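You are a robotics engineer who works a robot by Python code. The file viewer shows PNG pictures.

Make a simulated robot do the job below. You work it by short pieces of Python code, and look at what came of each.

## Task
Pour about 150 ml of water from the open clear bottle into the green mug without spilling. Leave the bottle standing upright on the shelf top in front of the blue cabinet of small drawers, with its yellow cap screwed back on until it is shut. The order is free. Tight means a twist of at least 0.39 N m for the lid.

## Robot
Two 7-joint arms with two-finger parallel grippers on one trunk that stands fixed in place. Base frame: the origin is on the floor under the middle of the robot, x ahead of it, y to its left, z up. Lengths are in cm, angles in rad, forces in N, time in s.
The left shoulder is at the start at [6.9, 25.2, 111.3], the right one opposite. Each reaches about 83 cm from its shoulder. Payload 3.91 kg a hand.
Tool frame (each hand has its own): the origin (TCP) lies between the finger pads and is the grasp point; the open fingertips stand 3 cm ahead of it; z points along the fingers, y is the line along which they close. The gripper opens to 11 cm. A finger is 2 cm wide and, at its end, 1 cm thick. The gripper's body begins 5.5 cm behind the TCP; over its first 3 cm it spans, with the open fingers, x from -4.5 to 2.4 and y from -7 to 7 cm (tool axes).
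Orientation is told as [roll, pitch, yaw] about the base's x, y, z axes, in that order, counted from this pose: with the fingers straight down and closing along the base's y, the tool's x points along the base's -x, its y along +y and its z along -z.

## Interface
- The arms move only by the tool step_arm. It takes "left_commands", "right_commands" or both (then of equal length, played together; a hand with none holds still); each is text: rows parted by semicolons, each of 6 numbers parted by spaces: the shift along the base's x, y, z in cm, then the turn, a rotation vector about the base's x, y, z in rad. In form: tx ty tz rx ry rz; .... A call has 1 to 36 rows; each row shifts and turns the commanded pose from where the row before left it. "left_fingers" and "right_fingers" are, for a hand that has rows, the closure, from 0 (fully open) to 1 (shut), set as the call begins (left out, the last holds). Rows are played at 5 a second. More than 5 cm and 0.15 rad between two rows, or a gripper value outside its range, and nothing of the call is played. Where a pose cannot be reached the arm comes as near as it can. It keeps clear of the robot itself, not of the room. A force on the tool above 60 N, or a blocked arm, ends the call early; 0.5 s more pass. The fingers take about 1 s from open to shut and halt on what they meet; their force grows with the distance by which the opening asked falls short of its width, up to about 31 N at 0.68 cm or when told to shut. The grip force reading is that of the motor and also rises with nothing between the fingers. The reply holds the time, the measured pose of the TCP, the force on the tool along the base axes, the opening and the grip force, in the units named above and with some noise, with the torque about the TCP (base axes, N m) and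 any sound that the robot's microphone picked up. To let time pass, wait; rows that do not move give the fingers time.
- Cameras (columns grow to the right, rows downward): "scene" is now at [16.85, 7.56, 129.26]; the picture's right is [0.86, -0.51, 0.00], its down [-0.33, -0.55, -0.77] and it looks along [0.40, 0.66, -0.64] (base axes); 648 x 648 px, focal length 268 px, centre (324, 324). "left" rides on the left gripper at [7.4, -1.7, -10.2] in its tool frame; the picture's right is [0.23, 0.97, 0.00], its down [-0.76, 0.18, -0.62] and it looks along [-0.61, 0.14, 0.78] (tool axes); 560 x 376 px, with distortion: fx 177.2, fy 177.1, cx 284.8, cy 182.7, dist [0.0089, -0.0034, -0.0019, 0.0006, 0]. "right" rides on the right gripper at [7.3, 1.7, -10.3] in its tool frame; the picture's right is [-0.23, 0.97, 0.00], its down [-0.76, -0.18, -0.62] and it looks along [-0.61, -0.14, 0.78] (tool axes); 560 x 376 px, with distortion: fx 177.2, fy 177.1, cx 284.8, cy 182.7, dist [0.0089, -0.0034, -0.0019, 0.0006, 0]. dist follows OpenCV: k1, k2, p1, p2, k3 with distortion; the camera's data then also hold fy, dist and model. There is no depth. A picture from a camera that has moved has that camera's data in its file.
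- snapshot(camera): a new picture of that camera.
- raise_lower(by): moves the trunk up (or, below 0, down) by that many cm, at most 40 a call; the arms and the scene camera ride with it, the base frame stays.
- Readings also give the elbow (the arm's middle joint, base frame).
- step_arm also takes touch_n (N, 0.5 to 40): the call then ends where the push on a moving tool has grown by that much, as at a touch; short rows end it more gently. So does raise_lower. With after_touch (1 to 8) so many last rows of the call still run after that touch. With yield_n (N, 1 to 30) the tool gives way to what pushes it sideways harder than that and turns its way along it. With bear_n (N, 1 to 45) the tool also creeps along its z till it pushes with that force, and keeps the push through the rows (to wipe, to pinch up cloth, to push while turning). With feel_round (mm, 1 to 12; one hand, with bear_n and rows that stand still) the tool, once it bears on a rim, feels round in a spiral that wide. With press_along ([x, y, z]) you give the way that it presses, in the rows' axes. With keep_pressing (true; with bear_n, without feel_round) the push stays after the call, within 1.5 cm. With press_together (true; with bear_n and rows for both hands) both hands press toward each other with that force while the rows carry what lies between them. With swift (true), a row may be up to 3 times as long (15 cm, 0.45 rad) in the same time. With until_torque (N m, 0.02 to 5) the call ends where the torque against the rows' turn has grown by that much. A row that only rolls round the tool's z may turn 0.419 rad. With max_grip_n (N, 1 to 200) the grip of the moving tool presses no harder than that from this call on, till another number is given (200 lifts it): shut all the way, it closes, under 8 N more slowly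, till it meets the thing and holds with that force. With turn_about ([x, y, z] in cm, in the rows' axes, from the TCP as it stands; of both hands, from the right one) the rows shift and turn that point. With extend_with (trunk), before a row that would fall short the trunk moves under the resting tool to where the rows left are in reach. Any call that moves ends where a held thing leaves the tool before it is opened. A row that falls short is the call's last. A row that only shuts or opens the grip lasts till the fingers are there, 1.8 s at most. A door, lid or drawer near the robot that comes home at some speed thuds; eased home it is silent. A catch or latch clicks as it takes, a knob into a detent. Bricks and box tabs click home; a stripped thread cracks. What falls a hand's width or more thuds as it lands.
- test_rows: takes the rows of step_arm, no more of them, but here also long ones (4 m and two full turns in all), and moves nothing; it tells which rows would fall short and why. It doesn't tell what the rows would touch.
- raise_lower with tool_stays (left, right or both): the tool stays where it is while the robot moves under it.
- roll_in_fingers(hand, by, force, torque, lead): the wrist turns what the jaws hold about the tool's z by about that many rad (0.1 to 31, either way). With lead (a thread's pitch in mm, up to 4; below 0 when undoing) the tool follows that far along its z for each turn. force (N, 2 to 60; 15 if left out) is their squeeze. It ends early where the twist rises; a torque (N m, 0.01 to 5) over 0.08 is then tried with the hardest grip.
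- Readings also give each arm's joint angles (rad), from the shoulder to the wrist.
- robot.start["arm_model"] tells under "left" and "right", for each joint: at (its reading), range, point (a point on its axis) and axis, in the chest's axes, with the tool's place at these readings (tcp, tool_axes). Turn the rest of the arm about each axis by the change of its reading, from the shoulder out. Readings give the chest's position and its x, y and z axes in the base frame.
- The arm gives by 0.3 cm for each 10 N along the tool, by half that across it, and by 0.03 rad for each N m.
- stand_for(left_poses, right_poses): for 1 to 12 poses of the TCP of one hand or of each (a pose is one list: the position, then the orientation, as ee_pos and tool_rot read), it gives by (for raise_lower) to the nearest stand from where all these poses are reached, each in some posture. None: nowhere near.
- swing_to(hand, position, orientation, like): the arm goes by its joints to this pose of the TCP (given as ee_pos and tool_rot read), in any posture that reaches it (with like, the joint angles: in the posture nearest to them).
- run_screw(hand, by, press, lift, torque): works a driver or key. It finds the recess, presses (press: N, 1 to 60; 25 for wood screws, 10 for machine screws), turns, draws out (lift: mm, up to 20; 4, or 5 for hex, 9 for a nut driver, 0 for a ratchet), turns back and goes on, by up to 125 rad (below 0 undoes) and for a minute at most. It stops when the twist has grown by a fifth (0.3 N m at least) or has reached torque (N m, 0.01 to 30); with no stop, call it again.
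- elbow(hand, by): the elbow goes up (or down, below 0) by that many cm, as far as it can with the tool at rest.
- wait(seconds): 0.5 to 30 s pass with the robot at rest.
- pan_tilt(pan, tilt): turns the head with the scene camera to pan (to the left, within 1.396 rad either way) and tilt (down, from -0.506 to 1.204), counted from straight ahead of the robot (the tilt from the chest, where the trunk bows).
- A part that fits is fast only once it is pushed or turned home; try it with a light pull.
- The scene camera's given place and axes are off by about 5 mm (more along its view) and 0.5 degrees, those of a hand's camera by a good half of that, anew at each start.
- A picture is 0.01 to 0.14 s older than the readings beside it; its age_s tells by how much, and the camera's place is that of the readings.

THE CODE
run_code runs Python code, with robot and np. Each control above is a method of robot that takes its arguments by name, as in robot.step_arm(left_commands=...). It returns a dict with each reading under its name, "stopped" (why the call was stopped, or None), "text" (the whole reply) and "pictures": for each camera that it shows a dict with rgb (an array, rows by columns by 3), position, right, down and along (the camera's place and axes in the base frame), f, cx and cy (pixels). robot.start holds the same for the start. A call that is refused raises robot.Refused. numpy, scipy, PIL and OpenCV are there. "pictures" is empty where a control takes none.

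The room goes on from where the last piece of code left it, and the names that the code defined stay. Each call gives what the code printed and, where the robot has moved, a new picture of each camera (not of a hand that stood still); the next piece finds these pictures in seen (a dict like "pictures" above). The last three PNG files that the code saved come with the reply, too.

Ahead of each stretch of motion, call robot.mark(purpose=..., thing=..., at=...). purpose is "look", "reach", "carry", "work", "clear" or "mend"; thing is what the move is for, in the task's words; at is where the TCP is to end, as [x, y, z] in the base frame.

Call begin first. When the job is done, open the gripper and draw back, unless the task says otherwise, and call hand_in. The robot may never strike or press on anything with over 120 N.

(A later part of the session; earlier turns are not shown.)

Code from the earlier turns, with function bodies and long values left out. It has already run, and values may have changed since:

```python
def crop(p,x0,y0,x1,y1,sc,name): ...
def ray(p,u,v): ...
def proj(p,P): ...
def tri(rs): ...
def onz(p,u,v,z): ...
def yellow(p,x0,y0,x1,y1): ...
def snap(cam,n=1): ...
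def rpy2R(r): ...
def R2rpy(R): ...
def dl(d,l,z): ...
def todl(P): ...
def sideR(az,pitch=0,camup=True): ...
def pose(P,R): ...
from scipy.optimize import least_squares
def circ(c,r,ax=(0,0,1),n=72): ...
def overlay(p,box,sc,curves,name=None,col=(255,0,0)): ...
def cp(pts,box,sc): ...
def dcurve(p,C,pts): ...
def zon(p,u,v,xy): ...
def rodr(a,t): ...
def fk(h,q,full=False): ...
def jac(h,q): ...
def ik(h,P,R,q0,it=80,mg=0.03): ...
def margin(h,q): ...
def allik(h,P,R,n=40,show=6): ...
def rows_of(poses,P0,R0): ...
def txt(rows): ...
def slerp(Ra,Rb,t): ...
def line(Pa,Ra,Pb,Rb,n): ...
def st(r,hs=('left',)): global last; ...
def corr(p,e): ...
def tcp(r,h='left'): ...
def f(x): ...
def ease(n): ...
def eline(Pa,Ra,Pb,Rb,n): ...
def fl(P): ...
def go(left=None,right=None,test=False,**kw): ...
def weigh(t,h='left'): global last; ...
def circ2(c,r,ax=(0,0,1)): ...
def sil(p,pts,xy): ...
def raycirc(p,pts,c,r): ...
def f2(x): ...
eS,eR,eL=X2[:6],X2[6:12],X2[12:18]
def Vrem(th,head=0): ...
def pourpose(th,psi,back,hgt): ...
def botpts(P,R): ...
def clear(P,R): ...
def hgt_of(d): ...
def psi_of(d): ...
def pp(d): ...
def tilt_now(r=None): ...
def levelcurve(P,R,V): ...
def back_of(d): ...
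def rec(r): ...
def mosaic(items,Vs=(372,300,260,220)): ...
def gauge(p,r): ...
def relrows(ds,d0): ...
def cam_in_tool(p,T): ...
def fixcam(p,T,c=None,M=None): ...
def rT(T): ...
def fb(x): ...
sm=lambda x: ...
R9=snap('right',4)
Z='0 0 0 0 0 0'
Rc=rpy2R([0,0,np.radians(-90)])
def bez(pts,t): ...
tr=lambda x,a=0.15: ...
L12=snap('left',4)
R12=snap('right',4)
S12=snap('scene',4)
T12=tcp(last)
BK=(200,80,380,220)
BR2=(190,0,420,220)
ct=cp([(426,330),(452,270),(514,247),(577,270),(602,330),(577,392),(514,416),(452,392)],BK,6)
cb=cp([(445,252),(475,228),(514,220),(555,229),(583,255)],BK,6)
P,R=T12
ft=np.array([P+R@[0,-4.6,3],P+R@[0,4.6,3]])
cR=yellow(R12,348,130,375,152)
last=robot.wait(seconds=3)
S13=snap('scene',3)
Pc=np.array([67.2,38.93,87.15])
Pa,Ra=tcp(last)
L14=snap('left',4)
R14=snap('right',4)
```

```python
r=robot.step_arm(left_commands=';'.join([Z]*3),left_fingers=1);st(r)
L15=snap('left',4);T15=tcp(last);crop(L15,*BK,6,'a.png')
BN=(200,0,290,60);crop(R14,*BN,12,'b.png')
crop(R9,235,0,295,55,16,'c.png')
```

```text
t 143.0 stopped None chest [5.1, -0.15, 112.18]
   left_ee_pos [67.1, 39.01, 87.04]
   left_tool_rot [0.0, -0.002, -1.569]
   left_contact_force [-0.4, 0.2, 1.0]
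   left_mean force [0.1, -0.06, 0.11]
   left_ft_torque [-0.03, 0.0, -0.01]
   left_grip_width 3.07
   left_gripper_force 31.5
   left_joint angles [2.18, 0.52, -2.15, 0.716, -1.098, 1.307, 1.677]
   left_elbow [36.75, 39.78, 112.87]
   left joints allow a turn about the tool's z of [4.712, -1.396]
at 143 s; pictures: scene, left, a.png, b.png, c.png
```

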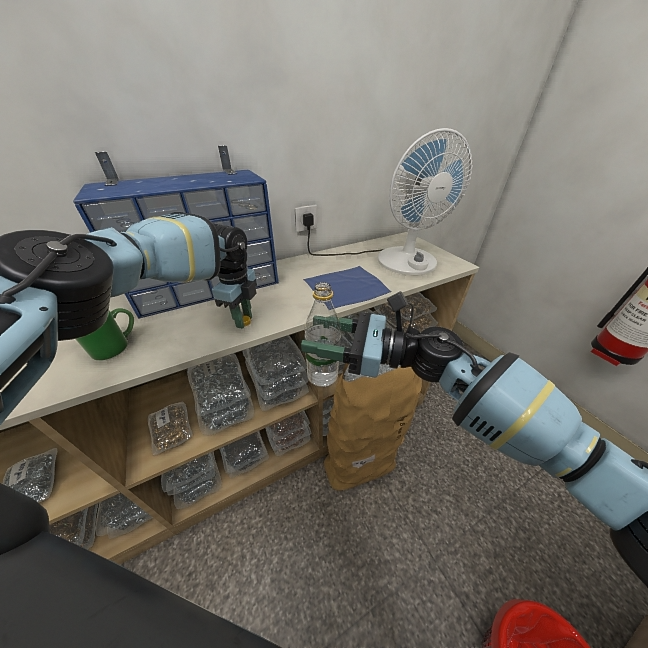

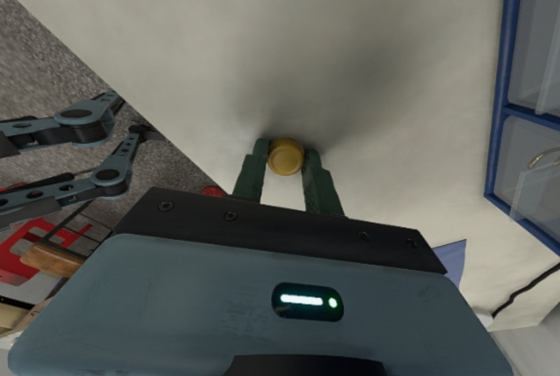

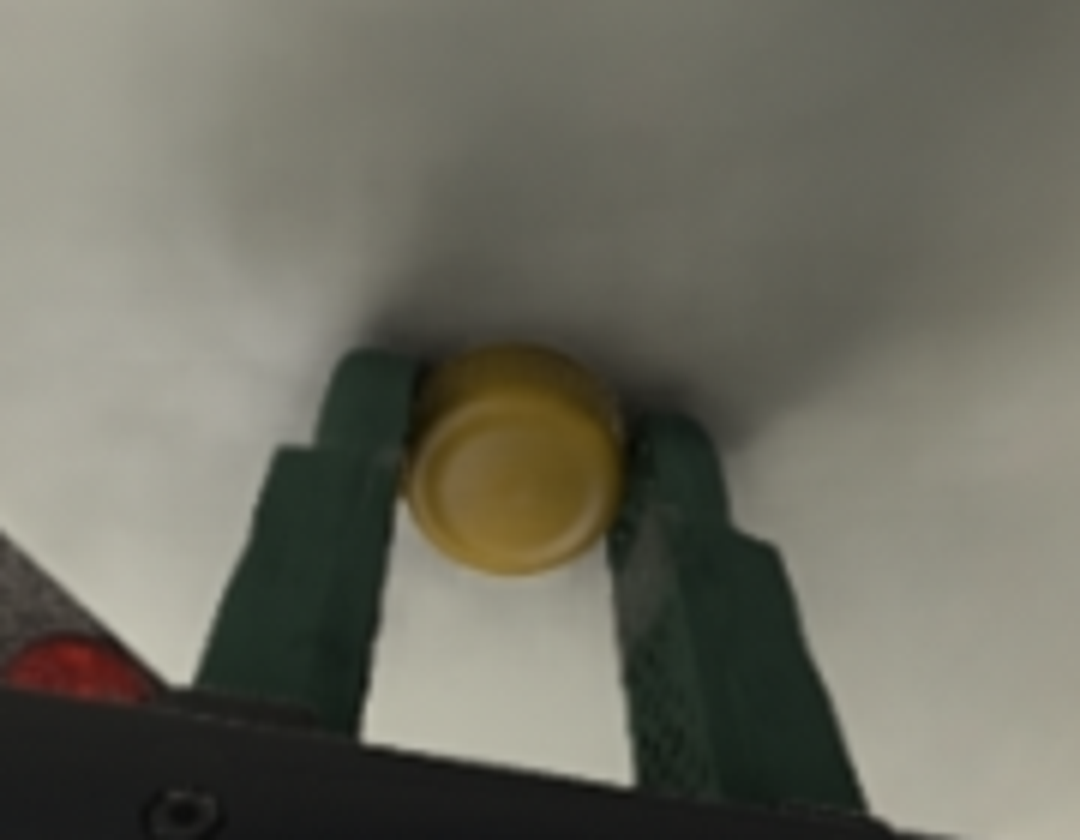

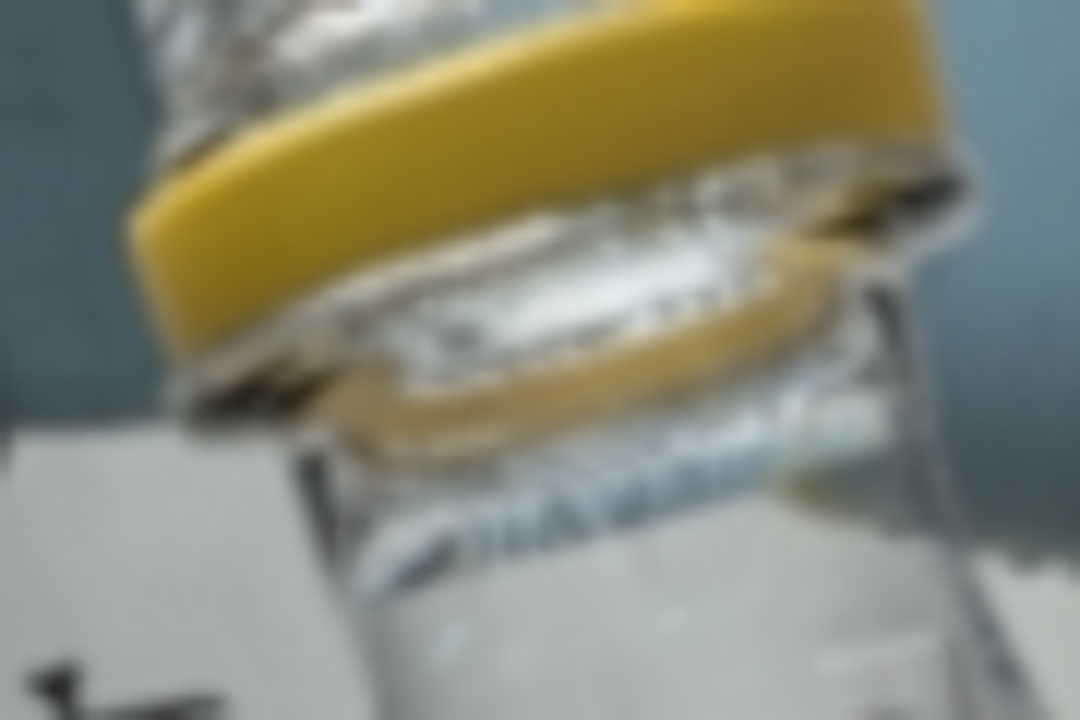

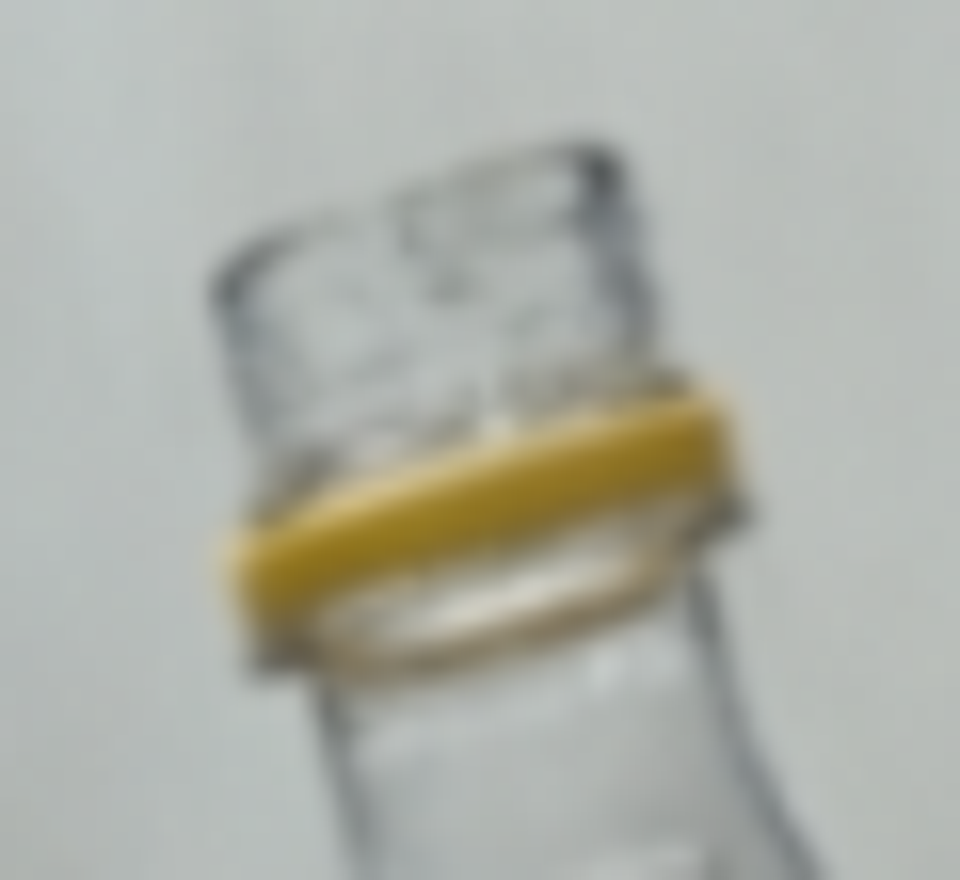

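```python
rgR=cp([(545,188)],BN,12)[0];rgS=cp([(345,192)],(280,270),8)[0]
for a,b_ in((S12,R14),(corr(S12,eS),R14),(corr(S12,eS),corr(R14,eR))):print(tri([ray(a,*rgS),ray(b_,*rgR)]))
ring=tri([ray(corr(S12,eS),*rgS),ray(R14,*rgR)])[0]
print(sil(R9,cp([(210,280),(620,150),(228,550),(722,395),(255,635),(738,485)],(235,0),16),ring[:2]))
Pa,Ra=tcp(last);Rk=rpy2R([0,0,np.radians(-82)]);Pk=np.r_[ring[:2],ring[2]+1.3+3.2+2.0];print(Pk)
N=24;path=[];q=np.array(last['left_joint angles'])
for i in range(1,N+1):
    t=float(tr(i/N,0.2));P=bez([Pa,Pa+[0,0,14],Pk+[6,18,5],Pk],t);R=slerp(Ra,Rk,t);path.append((P,R));q,e=ik('left',P,R,q)
    if i%3==0:print(i,P.round(1),q.round(2))
tt=robot.test_rows(left_commands=txt(rows_of(path,Pa,Ra)))['text'];print(tt);assert tt.startswith('every')
robot.mark(purpose='carry',thing='yellow cap',at=fl(Pk))
r=go(path);st(r,('right',))
L16=snap('left',4);R16=snap('right',3);S16=snap('scene',4);T16=tcp(last)
BK2=(245,100,325,190);crop(L16,*BK2,12,'a.png');BS2=(295,255,350,310);crop(S16,*BS2,18,'b.png')
```

```text
(array([ 55.088,  13.484, 105.611]), [0.22, 0.22])
(array([ 55.079,  13.263, 105.508]), [0.13, 0.13])
(array([ 55.142,  13.279, 105.493]), [0.11, 0.11])
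[[106.961   1.166]
 [106.955   1.169]
 [105.87    1.464]
 [105.873   1.465]
 [105.48    1.444]
 [105.482   1.46 ]]
[ 55.079  13.263 112.008]
3 [67.1 39.  89.1] [ 2.22  0.53 -2.15  0.74 -1.1   1.34  1.69]
6 [66.5 38.2 95. ] [ 2.34  0.55 -2.15  0.82 -1.1   1.42  1.76]
9 [ 65.2  36.2 101.2] [ 2.47  0.57 -2.15  0.91 -1.09  1.5   1.86]
12 [ 63.3  32.9 106.6] [ 2.58  0.56 -2.14  1.02 -1.07  1.57  1.98]
15 [ 61.   28.3 110.7] [ 2.67  0.53 -2.11  1.13 -1.03  1.61  2.13]
18 [ 58.4  22.3 112.8] [ 2.73  0.48 -2.08  1.24 -0.98  1.61  2.31]
21 [ 56.   15.8 112.6] [ 2.75  0.4  -2.06  1.34 -0.93  1.56  2.48]
24 [ 55.1  13.3 112. ] [ 2.75  0.37 -2.05  1.37 -0.92  1.54  2.55]
every row is in reach
t 148.1 stopped None chest [5.13, -0.03, 112.25]
   left_ee_pos [55.17, 13.15, 112.14]
   left_tool_rot [0.005, -0.001, -1.438]
   left_contact_force [-0.1, 0.3, -0.1]
   left_ft_torque [0.0, -0.01, 0.0]
   left_grip_width 3.05
   left_gripper_force 30.6
   left_joint angles [2.728, 0.372, -2.007, 1.365, -0.951, 1.552, 2.553]
   left_elbow [32.75, 34.73, 129.76]
   left joints allow a turn about the tool's z of [5.585, -0.524]
t 148.1 stopped None chest [5.13, -0.03, 112.25]
   right_ee_pos [54.98, 13.18, 96.97]
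   right_tool_rot [0.027, 1.571, -1.49]
   right_contact_force [0.8, 0.1, -0.1]
   right_ft_torque [-0.03, -0.01, 0.03]
   right_grip_width 6.03
   right_gripper_force 25.7
   right_joint angles [1.58, 0.222, -1.227, 1.297, -0.611, 0.653, -1.461]
   right_elbow [36.7, -29.5, 96.67]
at 148 s; pictures: scene, right, left, a.png, b.png
```

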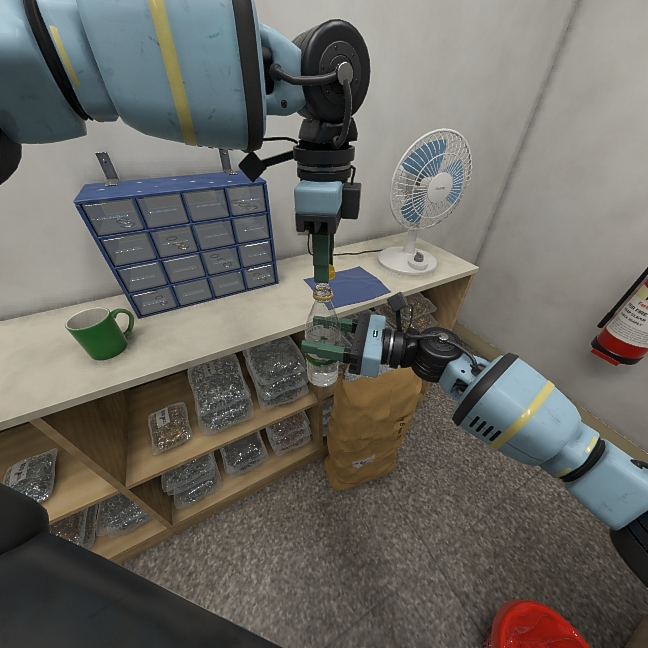

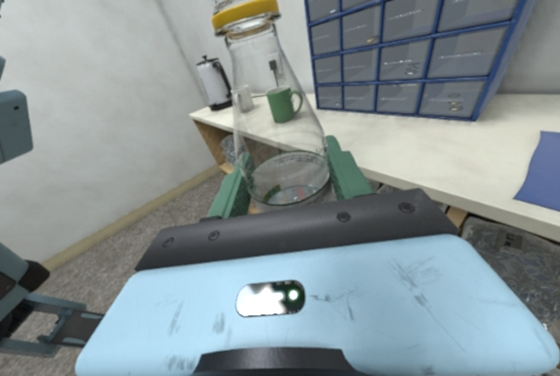

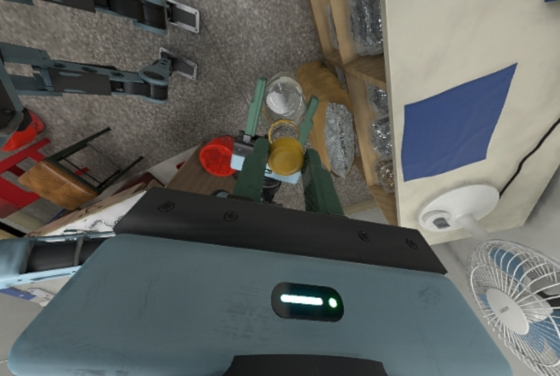

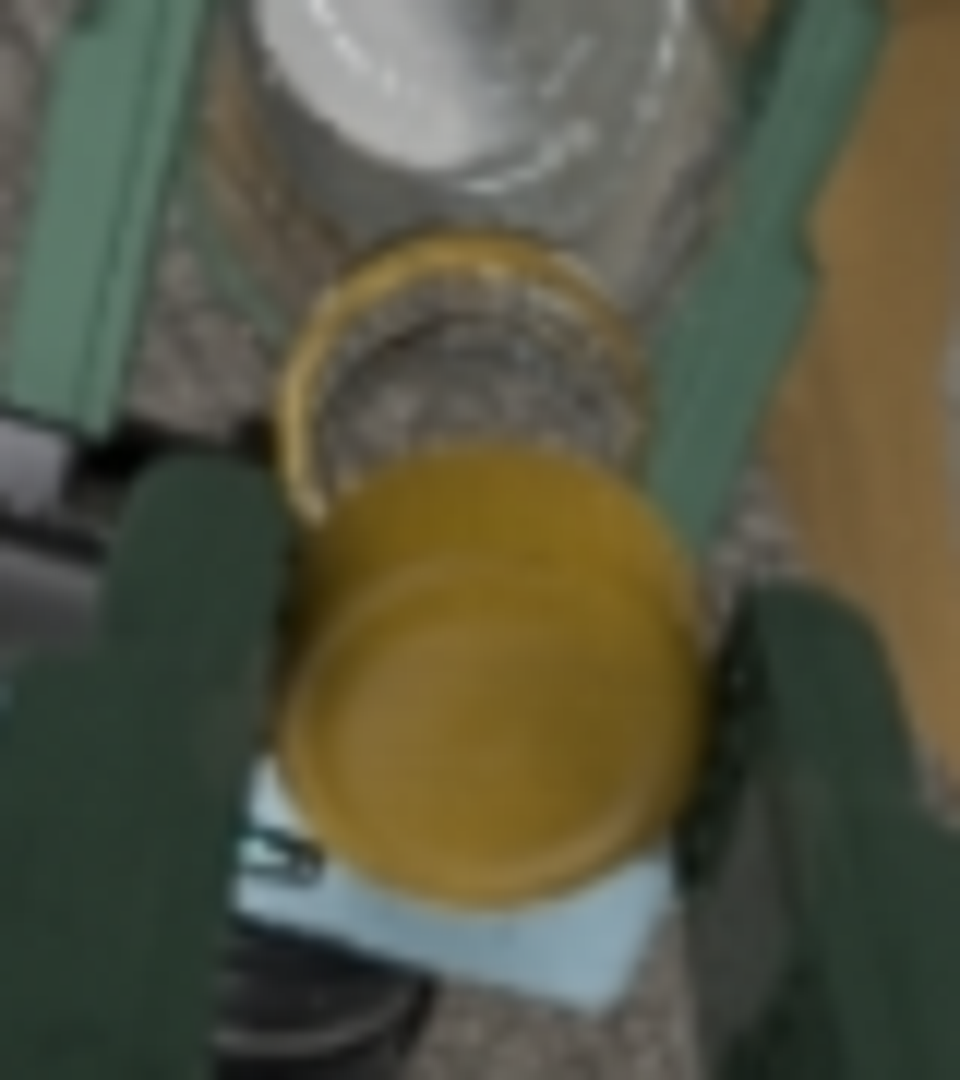

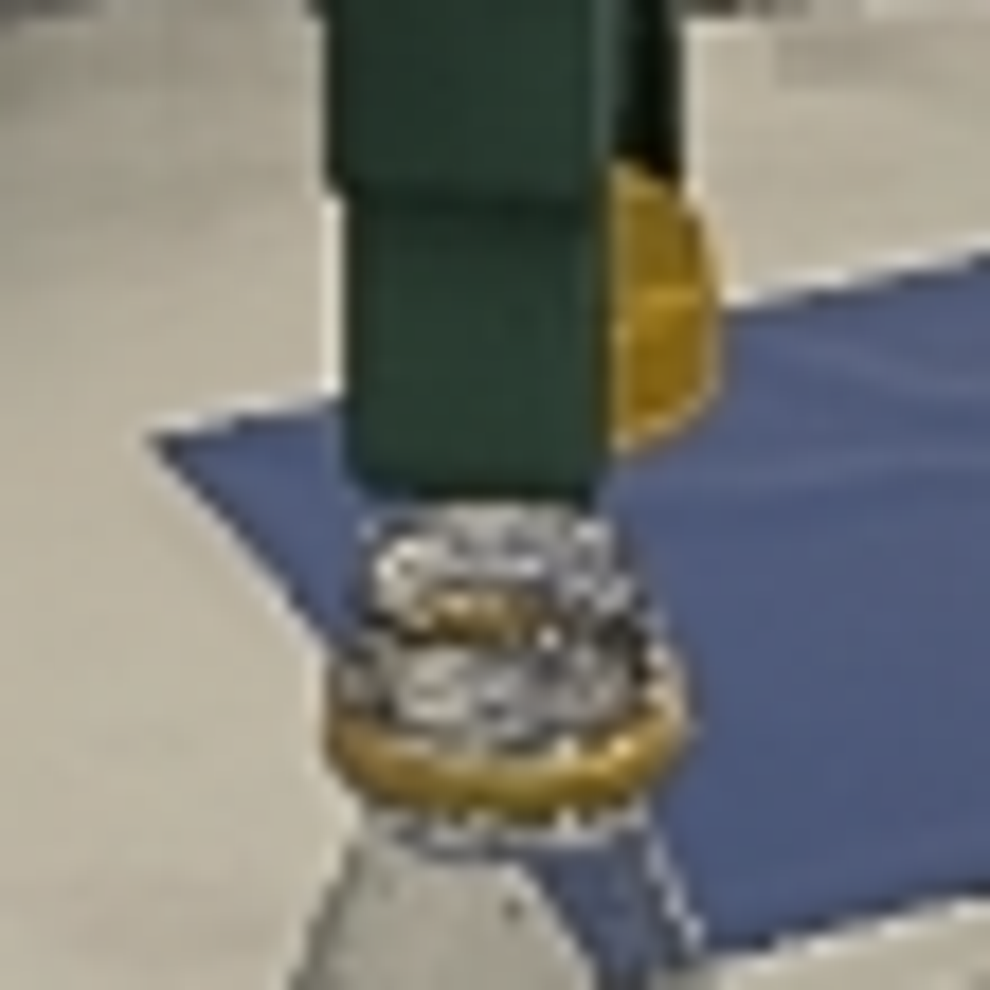

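```python
ctop=cp([(280,730),(305,825),(390,893),(490,912),(600,880),(680,800),(708,700)],BK2,12)
cbot=cp([(325,520),(400,463),(500,442),(600,467),(670,530)],BK2,12)
rtop=cp([(300,525),(276,430),(285,370),(648,400),(643,465)],BK2,12)
rbot=cp([(330,285),(400,240),(480,228),(560,250),(615,300)],BK2,12)
for Lc,Sc in((L16,S16),(corr(L16,eL),corr(S16,eS))):
    def ff(x):
        c=x[:3];g_=x[3:6];rc=1.54;rr=x[6]
        return np.r_[raycirc(Lc,ctop,c+[0,0,x[7]],rc),raycirc(Lc,cbot,c,rc),raycirc(Lc,rtop,g_+[0,0,.17],rr),raycirc(Lc,rbot,g_-[0,0,.2],rr),
          (sil(Sc,cp([(722,320)],BS2,18),c[:2]+x[8]*Sc['right'][:2])[:,1]-rc),sil(Sc,cp([(327,715),(690,715)],BS2,18),g_[:2]+x[8]*Sc['right'][:2])[:,1]-rr,(rr-1.48)*2,(c[2]-g_[2]-3.25)*.4,(c[2]-108.9)*.3]
    o=least_squares(ff,[55.1,13.2,108.9,55.1,13.3,105.6,1.48,1.2,0]);print(o.x,o.x[3:6]-o.x[:3],np.abs(o.fun).max())
```

```text
[ 55.223  13.179 108.798  54.944  13.364 105.579   1.531   1.015  -0.045] [-0.279  0.185 -3.219] 0.11402300364020101
[ 55.287  13.021 108.841  55.03   13.229 105.629   1.535   1.059  -0.01 ] [-0.257  0.207 -3.212] 0.10983325468626415
at 148 s; pictures: none, as the robot has not moved
```

```python
Pa,Ra=tcp(last)
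robot.mark(purpose='carry',thing='yellow cap',at=fl(Pa+[-0.23,0.19,-2.6]))
rows=['-0.09 0.07 -0.35 0 0 0','-0.09 0.07 -0.45 0 0 0','-0.05 0.05 -0.45 0 0 0','0 0 -0.3 0 0 0']+['0 0 -0.14 0 0 0']*10
r=robot.step_arm(left_commands=';'.join(rows),touch_n=3.5);st(r,('left','right'))
L17=snap('left',3);R17=snap('right',3);S17=snap('scene',3)
crop(L17,*BK2,10,'a.png');crop(S17,*BS2,16,'b.png');crop(R17,*BN,12,'c.png')
```

```text
t 151.6 stopped stopped in row 14 (left hand): the force on the tool changed by as much as was asked; the commanded pose now lies on the row's line, as far along as the tool got chest [5.14, -0.03, 112.26]
   left_ee_pos [54.9, 13.42, 109.45]
   left_tool_rot [0.003, -0.001, -1.44]
   left_contact_force [0.1, 0.0, -0.1]
   left_ft_torque [0.01, 0.06, 0.02]
   left_grip_width 3.05
   left_gripper_force 31.0
   left_joint angles [2.716, 0.387, -2.044, 1.429, -0.962, 1.484, 2.573]
   left_elbow [33.06, 34.93, 129.32]
   right_ee_pos [54.92, 13.08, 96.85]
   right_tool_rot [1.1, 1.566, -0.415]
   right_contact_force [0.7, -0.2, -0.2]
   right_ft_torque [-0.01, -0.06, 0.03]
   right_grip_width 6.03
   right_gripper_force 26.0
   right_joint angles [1.578, 0.222, -1.227, 1.295, -0.613, 0.654, -1.468]
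   right_elbow [36.33, -29.94, 96.24]
   left joints allow a turn about the tool's z of [5.76, -0.524]
   stopped in row 14 (left hand) the force on the tool changed by as much as was asked; the commanded pose now lies on the row's line, as far along as the tool got
at 152 s; pictures: scene, right, left, a.png, b.png, c.png
```

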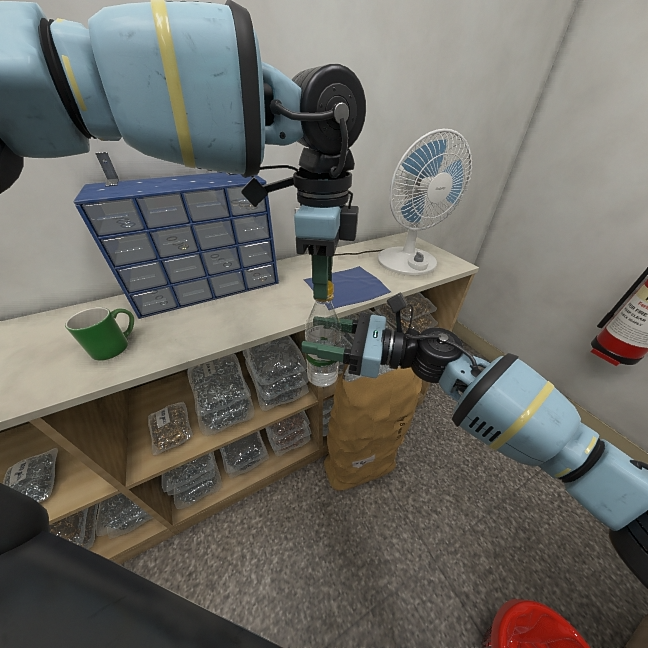

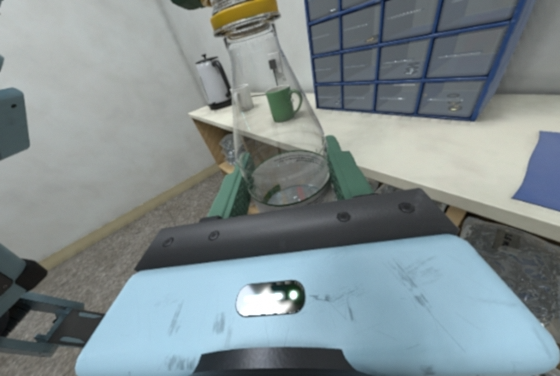

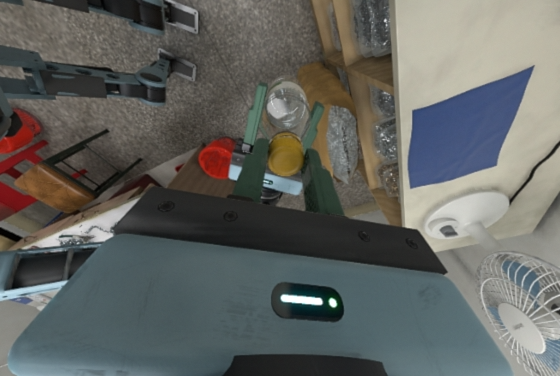

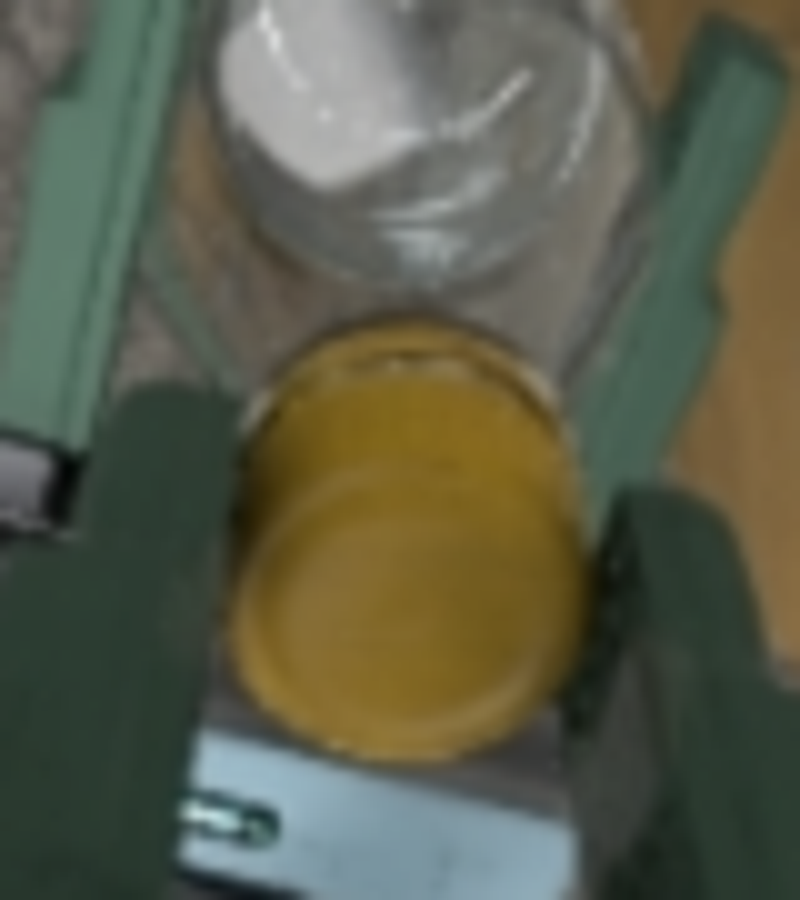

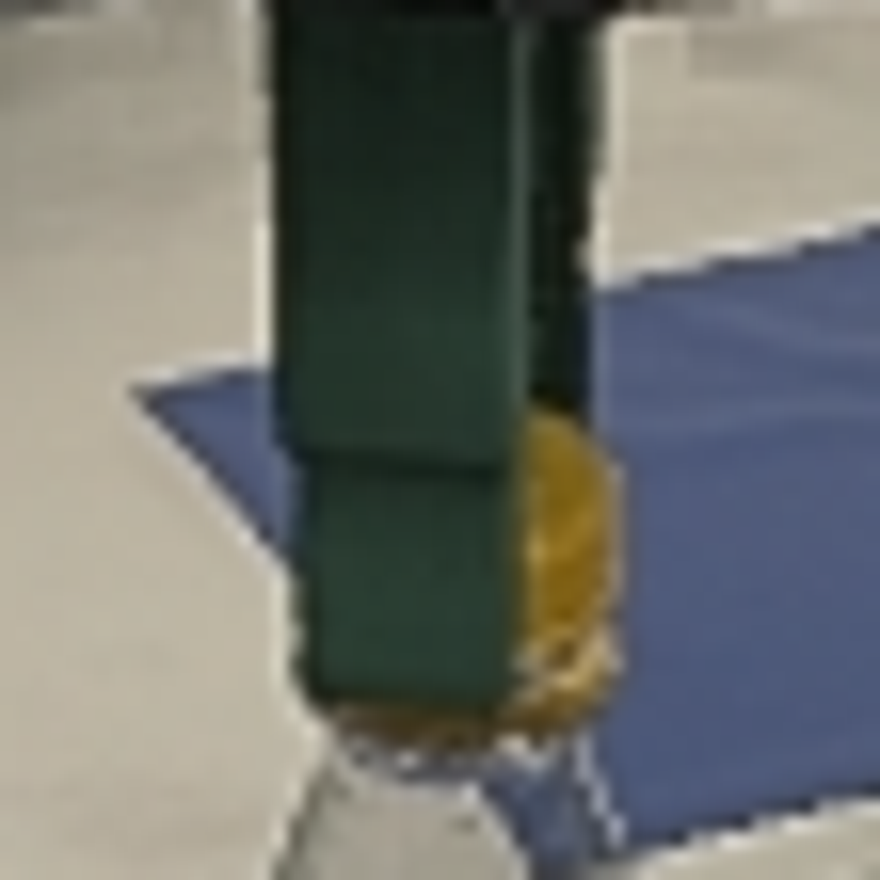

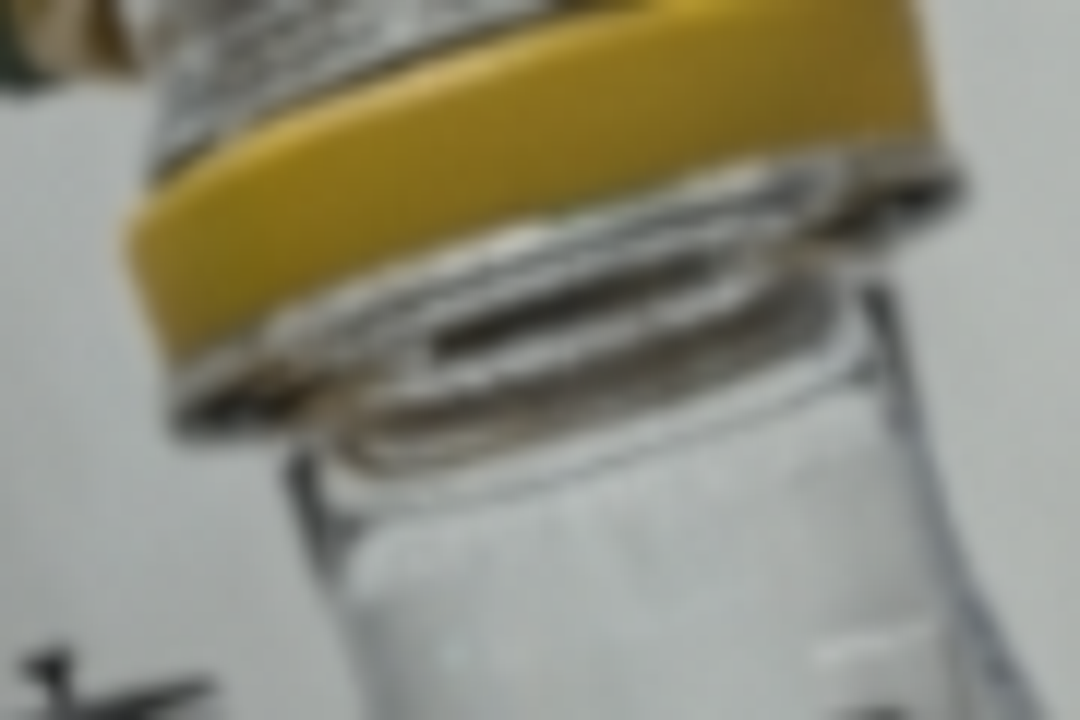

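```python
Pa,Ra=tcp(last)
robot.mark(purpose='work',thing='yellow cap',at=fl(Pa+[0,0,-0.4]))
def rollrows(step,n):
    z=tcp(last)[1][:,2];z=np.array([0,0,-1.]);return txt([np.r_[0,0,0,z*step]]*n)
r=robot.step_arm(left_commands=Z+';'+Z+';'+rollrows(0.2,27),bear_n=4,until_torque=0.3);st(r,('left','right'));print(r['text'][-500:])
R18=snap('right',3);S18=snap('scene',3);L18=snap('left',3)
crop(L18,*BK2,10,'a.png');crop(S18,*BS2,16,'b.png');crop(R18,*BN,12,'c.png')
```

```text
t 157.3 stopped stopped in row 26 (left hand): the torque grew by the amount asked; the commanded pose is now the measured one chest [5.14, -0.02, 112.26]
   left_ee_pos [54.95, 13.43, 109.0]
   left_tool_rot [0.001, -0.004, 0.372]
   left_contact_force [-0.1, -0.4, 0.5]
   left_ft_torque [0.01, -0.02, -0.4]
   left_grip_width 3.05
   left_gripper_force 30.9
   left_joint angles [2.339, 0.452, -1.461, 1.433, -1.363, 1.824, -1.747]
   left_elbow [36.75, 37.22, 119.96]
   right_ee_pos [54.95, 13.12, 96.81]
   right_tool_rot [-0.521, 1.565, -2.038]
   right_contact_force [1.3, 0.2, -0.2]
   right_ft_torque [-0.07, 0.1, 0.4]
   right_grip_width 5.97
   right_gripper_force 24.0
   right_joint angles [1.581, 0.22, -1.23, 1.292, -0.613, 0.656, -1.459]
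   right_elbow [36.84, -29.53, 96.57]
   left joints allow a turn about the tool's z of [1.222, -5.061]
   stopped in row 26 (left hand) the torque grew by the amount asked; the commanded pose is now the measured one
ght_gripper_force: 24.0
right_joint angles: [1.581, 0.22, -1.23, 1.292, -0.613, 0.656, -1.459]
right_elbow: [36.84, -29.53, 96.57]
left joints allow a turn about the tool's z of: [1.222, -5.061]
trunk travel left (down, up): [-37.7, 13.7]
chest position: [5.14, -0.02, 112.26]
chest axes: [[0.8763, 0.0, -0.4818], [0.0, 1.0, -0.0001], [0.4818, 0.0001, 0.8763]]
head pan, tilt: [0.3, 0.688]
stopped in row 26 (left hand): the torque grew by the amount asked; the commanded pose is now the measured one
at 157 s; pictures: scene, right, left, a.png, b.png, c.png
```

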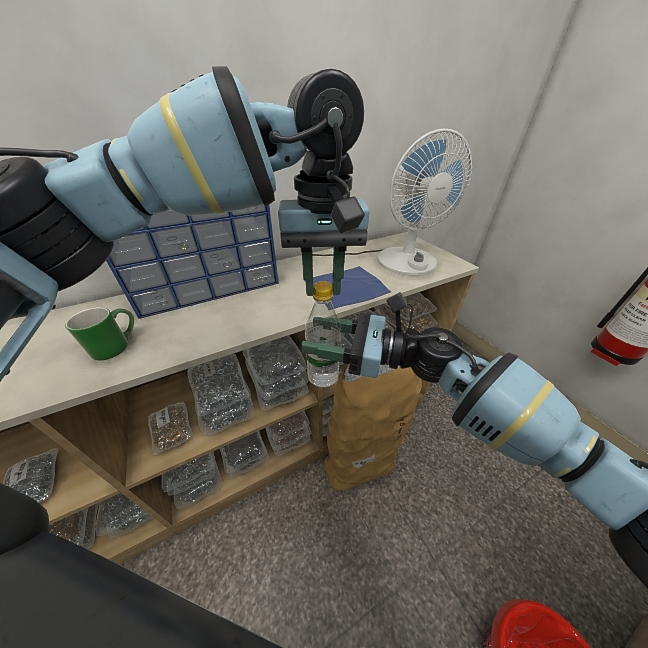

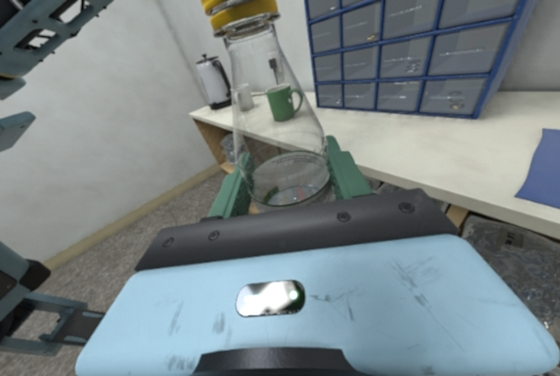

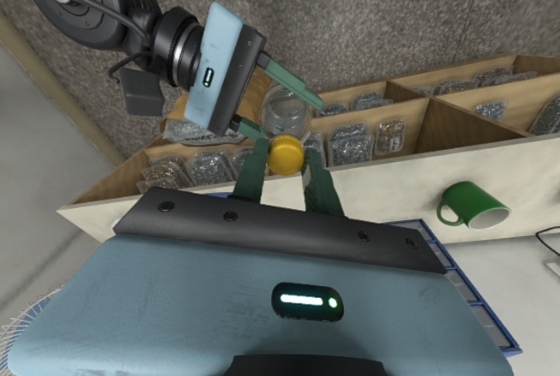

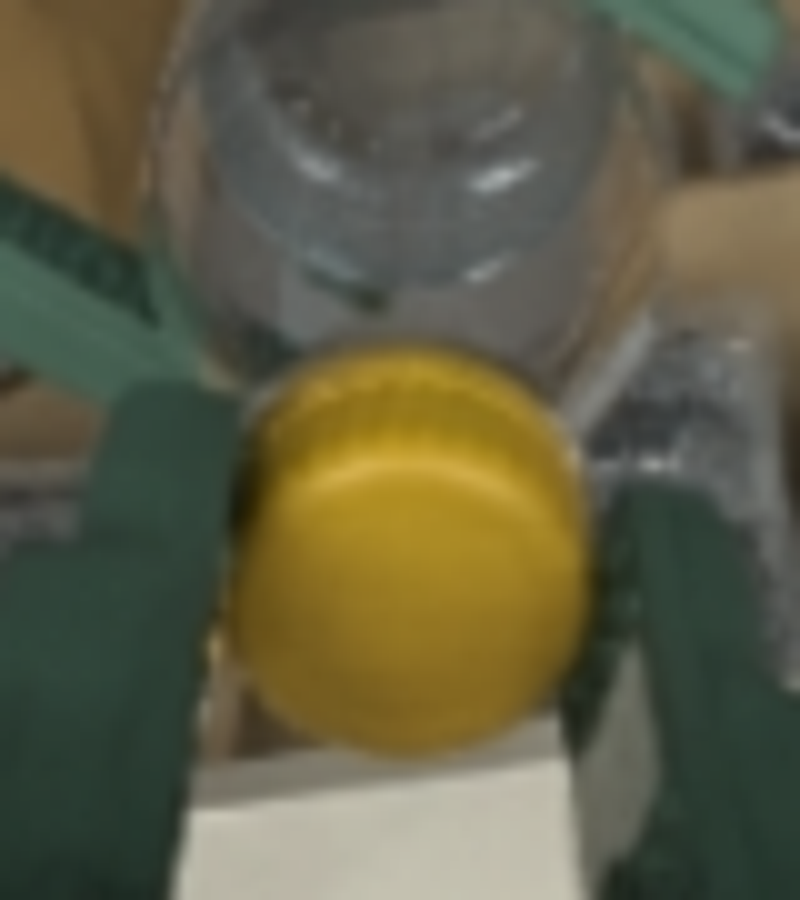

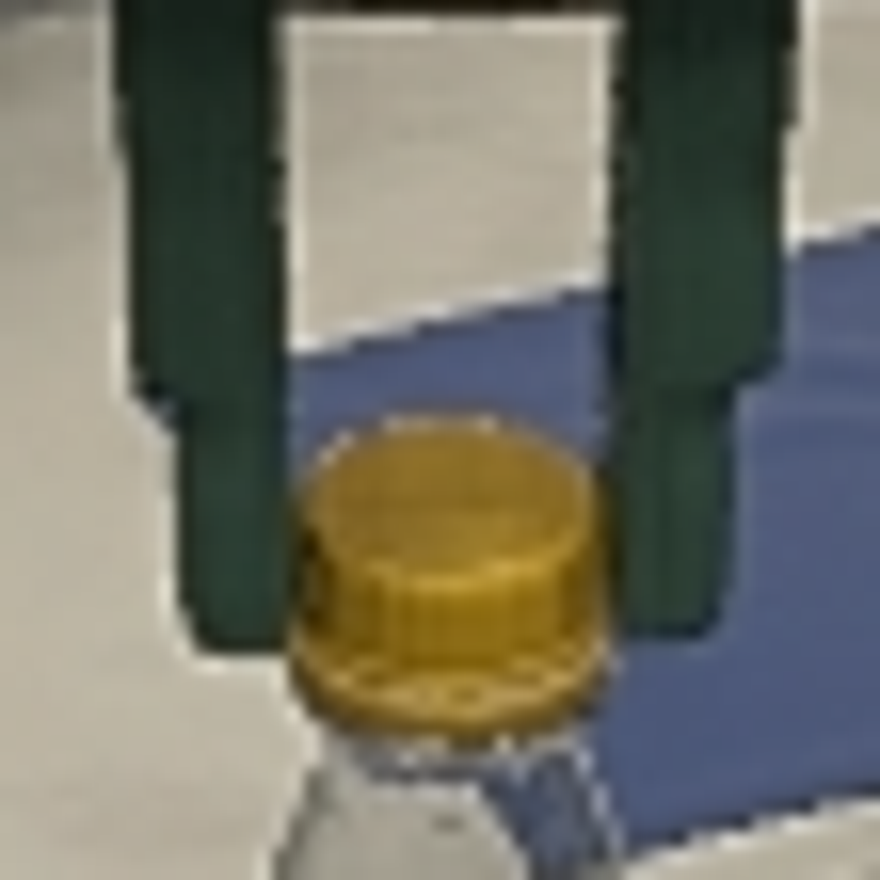

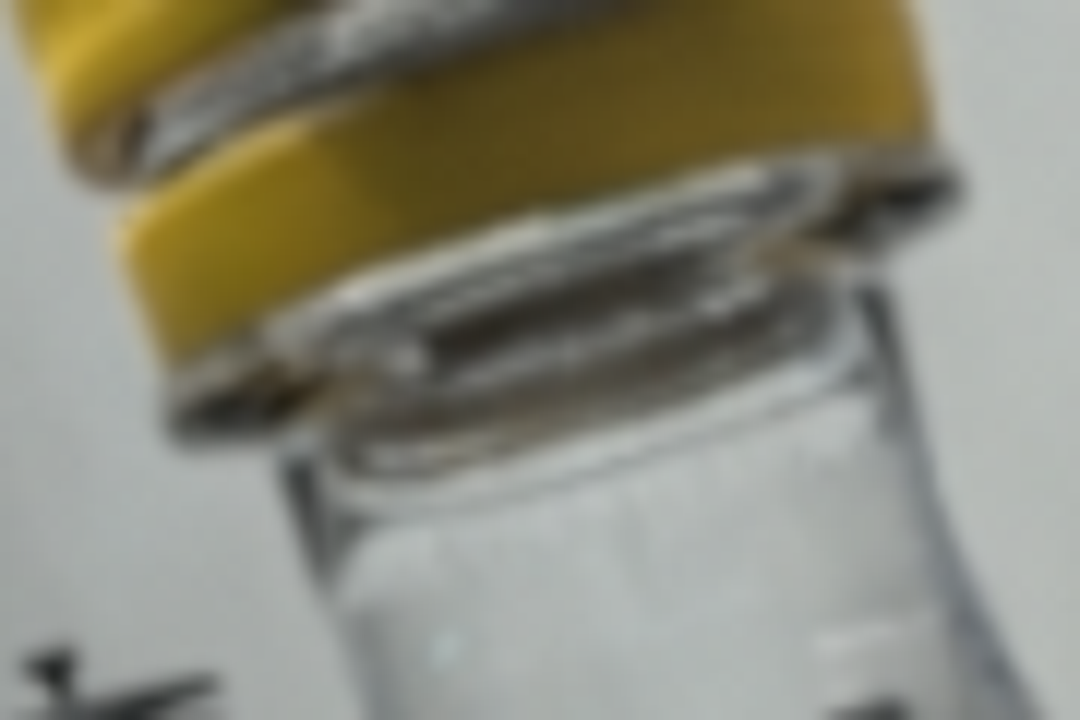

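```python
r=robot.step_arm(left_commands=rollrows(0.035,18),until_torque=0.17);st(r,('left','right'))
R19=snap('right',3);S19=snap('scene',3);L19=snap('left',3)
crop(R18,190,0,360,220,4,'a.png');crop(R19,190,0,360,220,4,'b.png');crop(R19,*BN,12,'c.png')
```

```text
t 158.3 stopped stopped in row 4 (left hand): the torque grew by the amount asked; the commanded pose is now the measured one chest [5.18, 0.03, 112.12]
   left_ee_pos [55.09, 13.35, 109.07]
   left_tool_rot [-0.001, -0.005, 0.343]
   left_contact_force [0.5, -0.3, -0.1]
   left_ft_torque [-0.05, 0.01, 0.07]
   left_grip_width 3.05
   left_gripper_force 30.4
   left_joint angles [2.386, 0.454, -1.531, 1.431, -1.318, 1.78, -1.791]
   left_elbow [36.48, 36.91, 121.01]
   right_ee_pos [55.05, 13.15, 96.78]
   right_tool_rot [-0.283, 1.564, -1.823]
   right_contact_force [-0.1, 0.4, -0.5]
   right_ft_torque [0.04, 0.02, -0.1]
   right_grip_width 5.97
   right_gripper_force 23.7
   right_joint angles [1.581, 0.229, -1.236, 1.312, -0.62, 0.62, -1.449]
   right_elbow [36.34, -30.05, 96.66]
   left joints allow a turn about the tool's z of [1.222, -5.061]
   stopped in row 4 (left hand) the torque grew by the amount asked; the commanded pose is now the measured one
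at 158 s; pictures: scene, right, a.png, b.png, c.png
```

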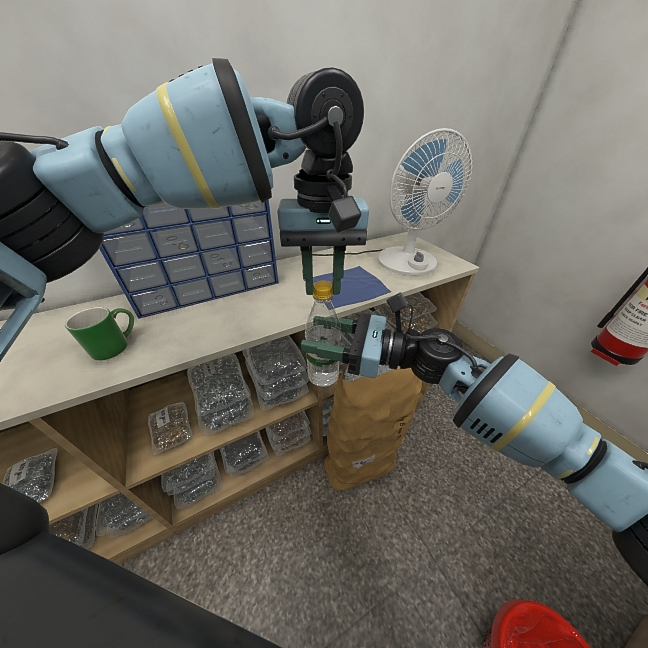

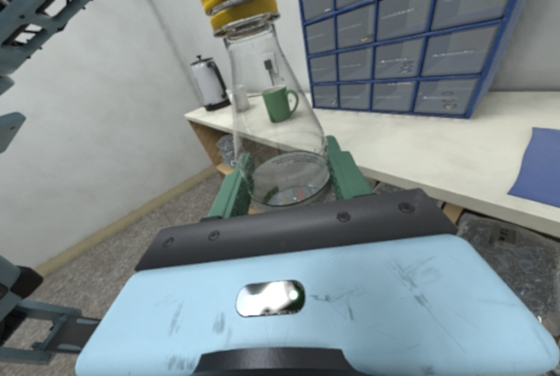

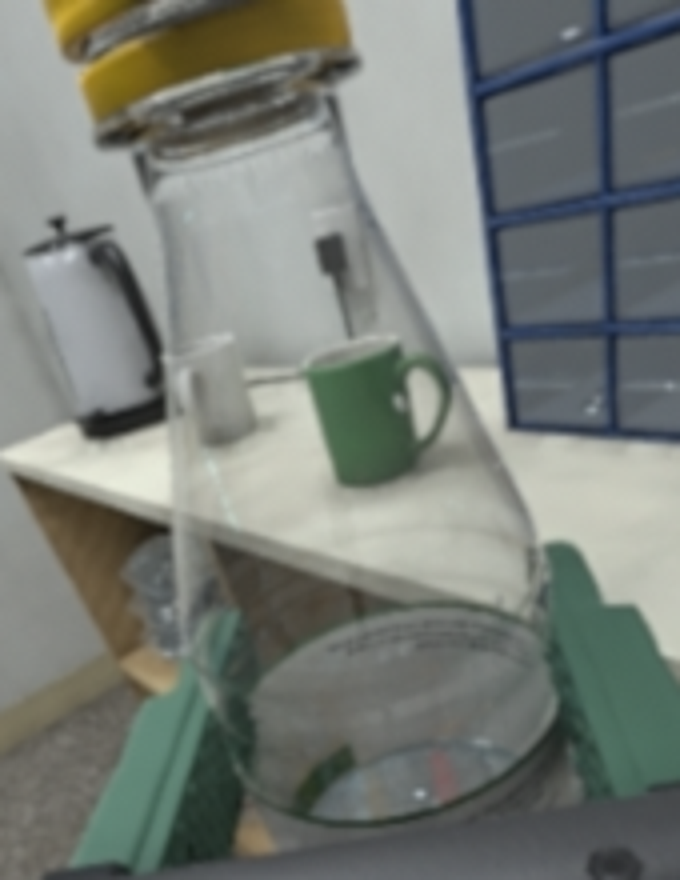

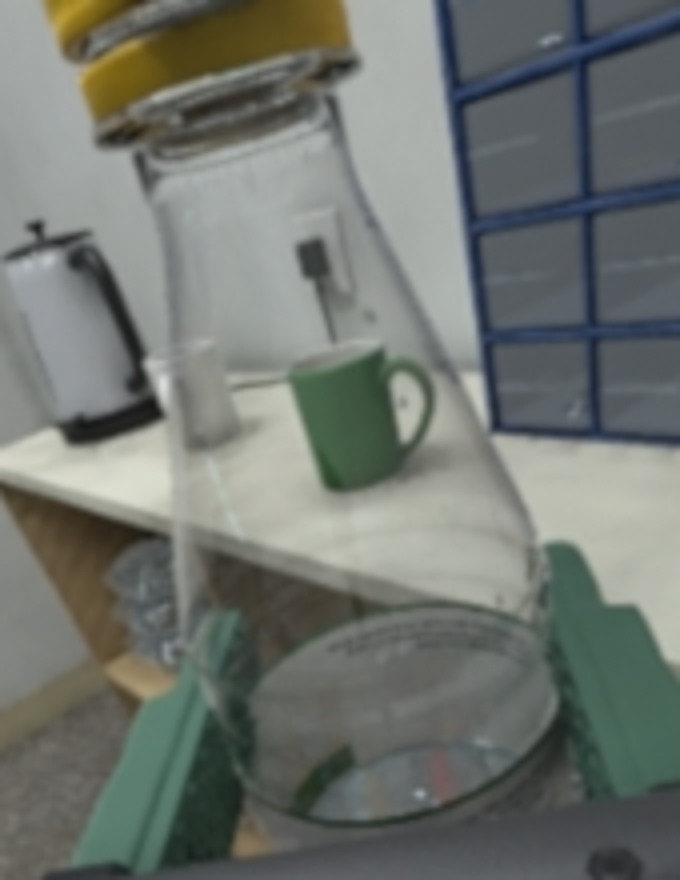

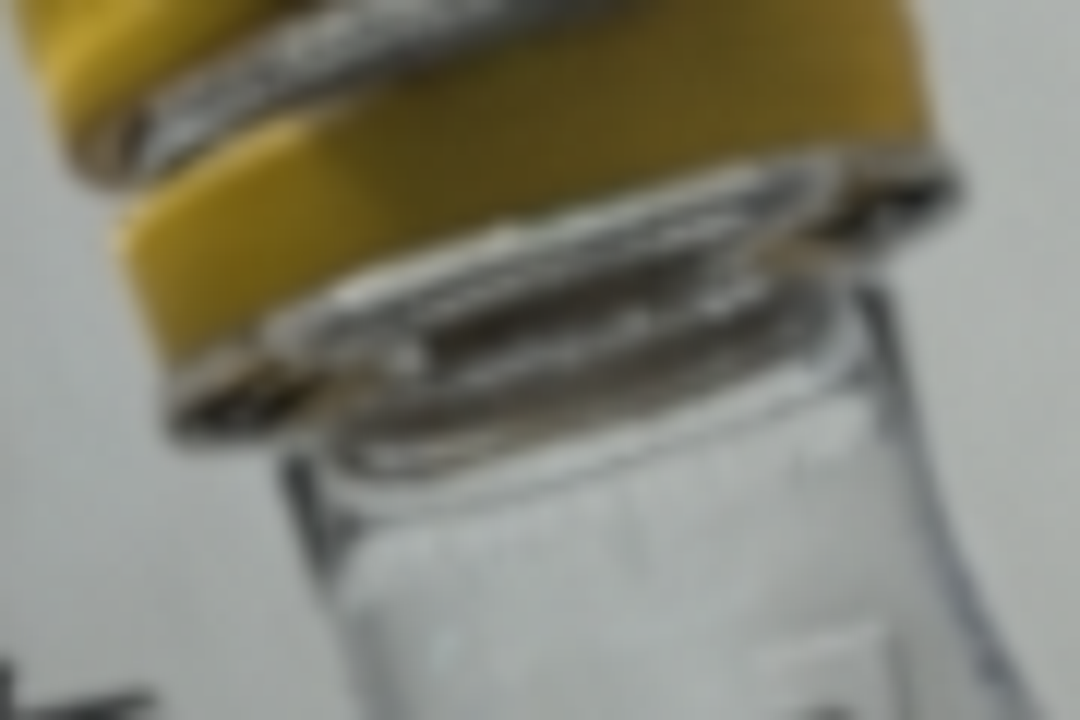

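```python
for i in range(10):
    last=r=robot.step_arm(left_commands=rollrows(0.02,2))
    tq=(r['left_ft_torque'][2]-r['right_ft_torque'][2])/2
    Rr_=tcp(r,'right')[1]
    print(r['time'],r['stopped'],'yawL',r['left_tool_rot'][2],'azR',round(np.arctan2(Rr_[1,2],Rr_[0,2]),3),r['left_ft_torque'],r['right_ft_torque'],r['left_contact_force'],r['right_contact_force'],[k for k in r if 'sound' in k or 'heard' in k])
    if tq>0.55 or r['stopped']:break
print(r['text'][-300:])
R20=snap('right',3);crop(R20,190,0,360,220,4,'b.png');crop(R20,*BN,12,'c.png')
```

```text
159.1 None yawL 0.319 azR 1.583 [-0.02, 0.03, 0.57] [-0.04, -0.02, -0.52] [0.8, -0.8, -1.1] [-0.5, -0.2, 0.9] []
159.7 None yawL 0.279 azR 1.581 [0.05, 0.01, 0.68] [0.02, -0.07, -0.68] [1.0, -0.2, -1.0] [-0.3, -0.6, -0.1] []
0.59, -1.443]
right_elbow: [36.45, -29.97, 96.42]
left joints allow a turn about the tool's z of: [1.047, -5.236]
trunk travel left (down, up): [-37.7, 13.7]
chest position: [5.19, 0.02, 112.13]
chest axes: [[0.8758, 0.0, -0.4826], [0.0, 1.0, 0.0], [0.4826, 0.0, 0.8758]]
head pan, tilt: [0.3, 0.688]
at 160 s; pictures: scene, right, left, b.png, c.png
```

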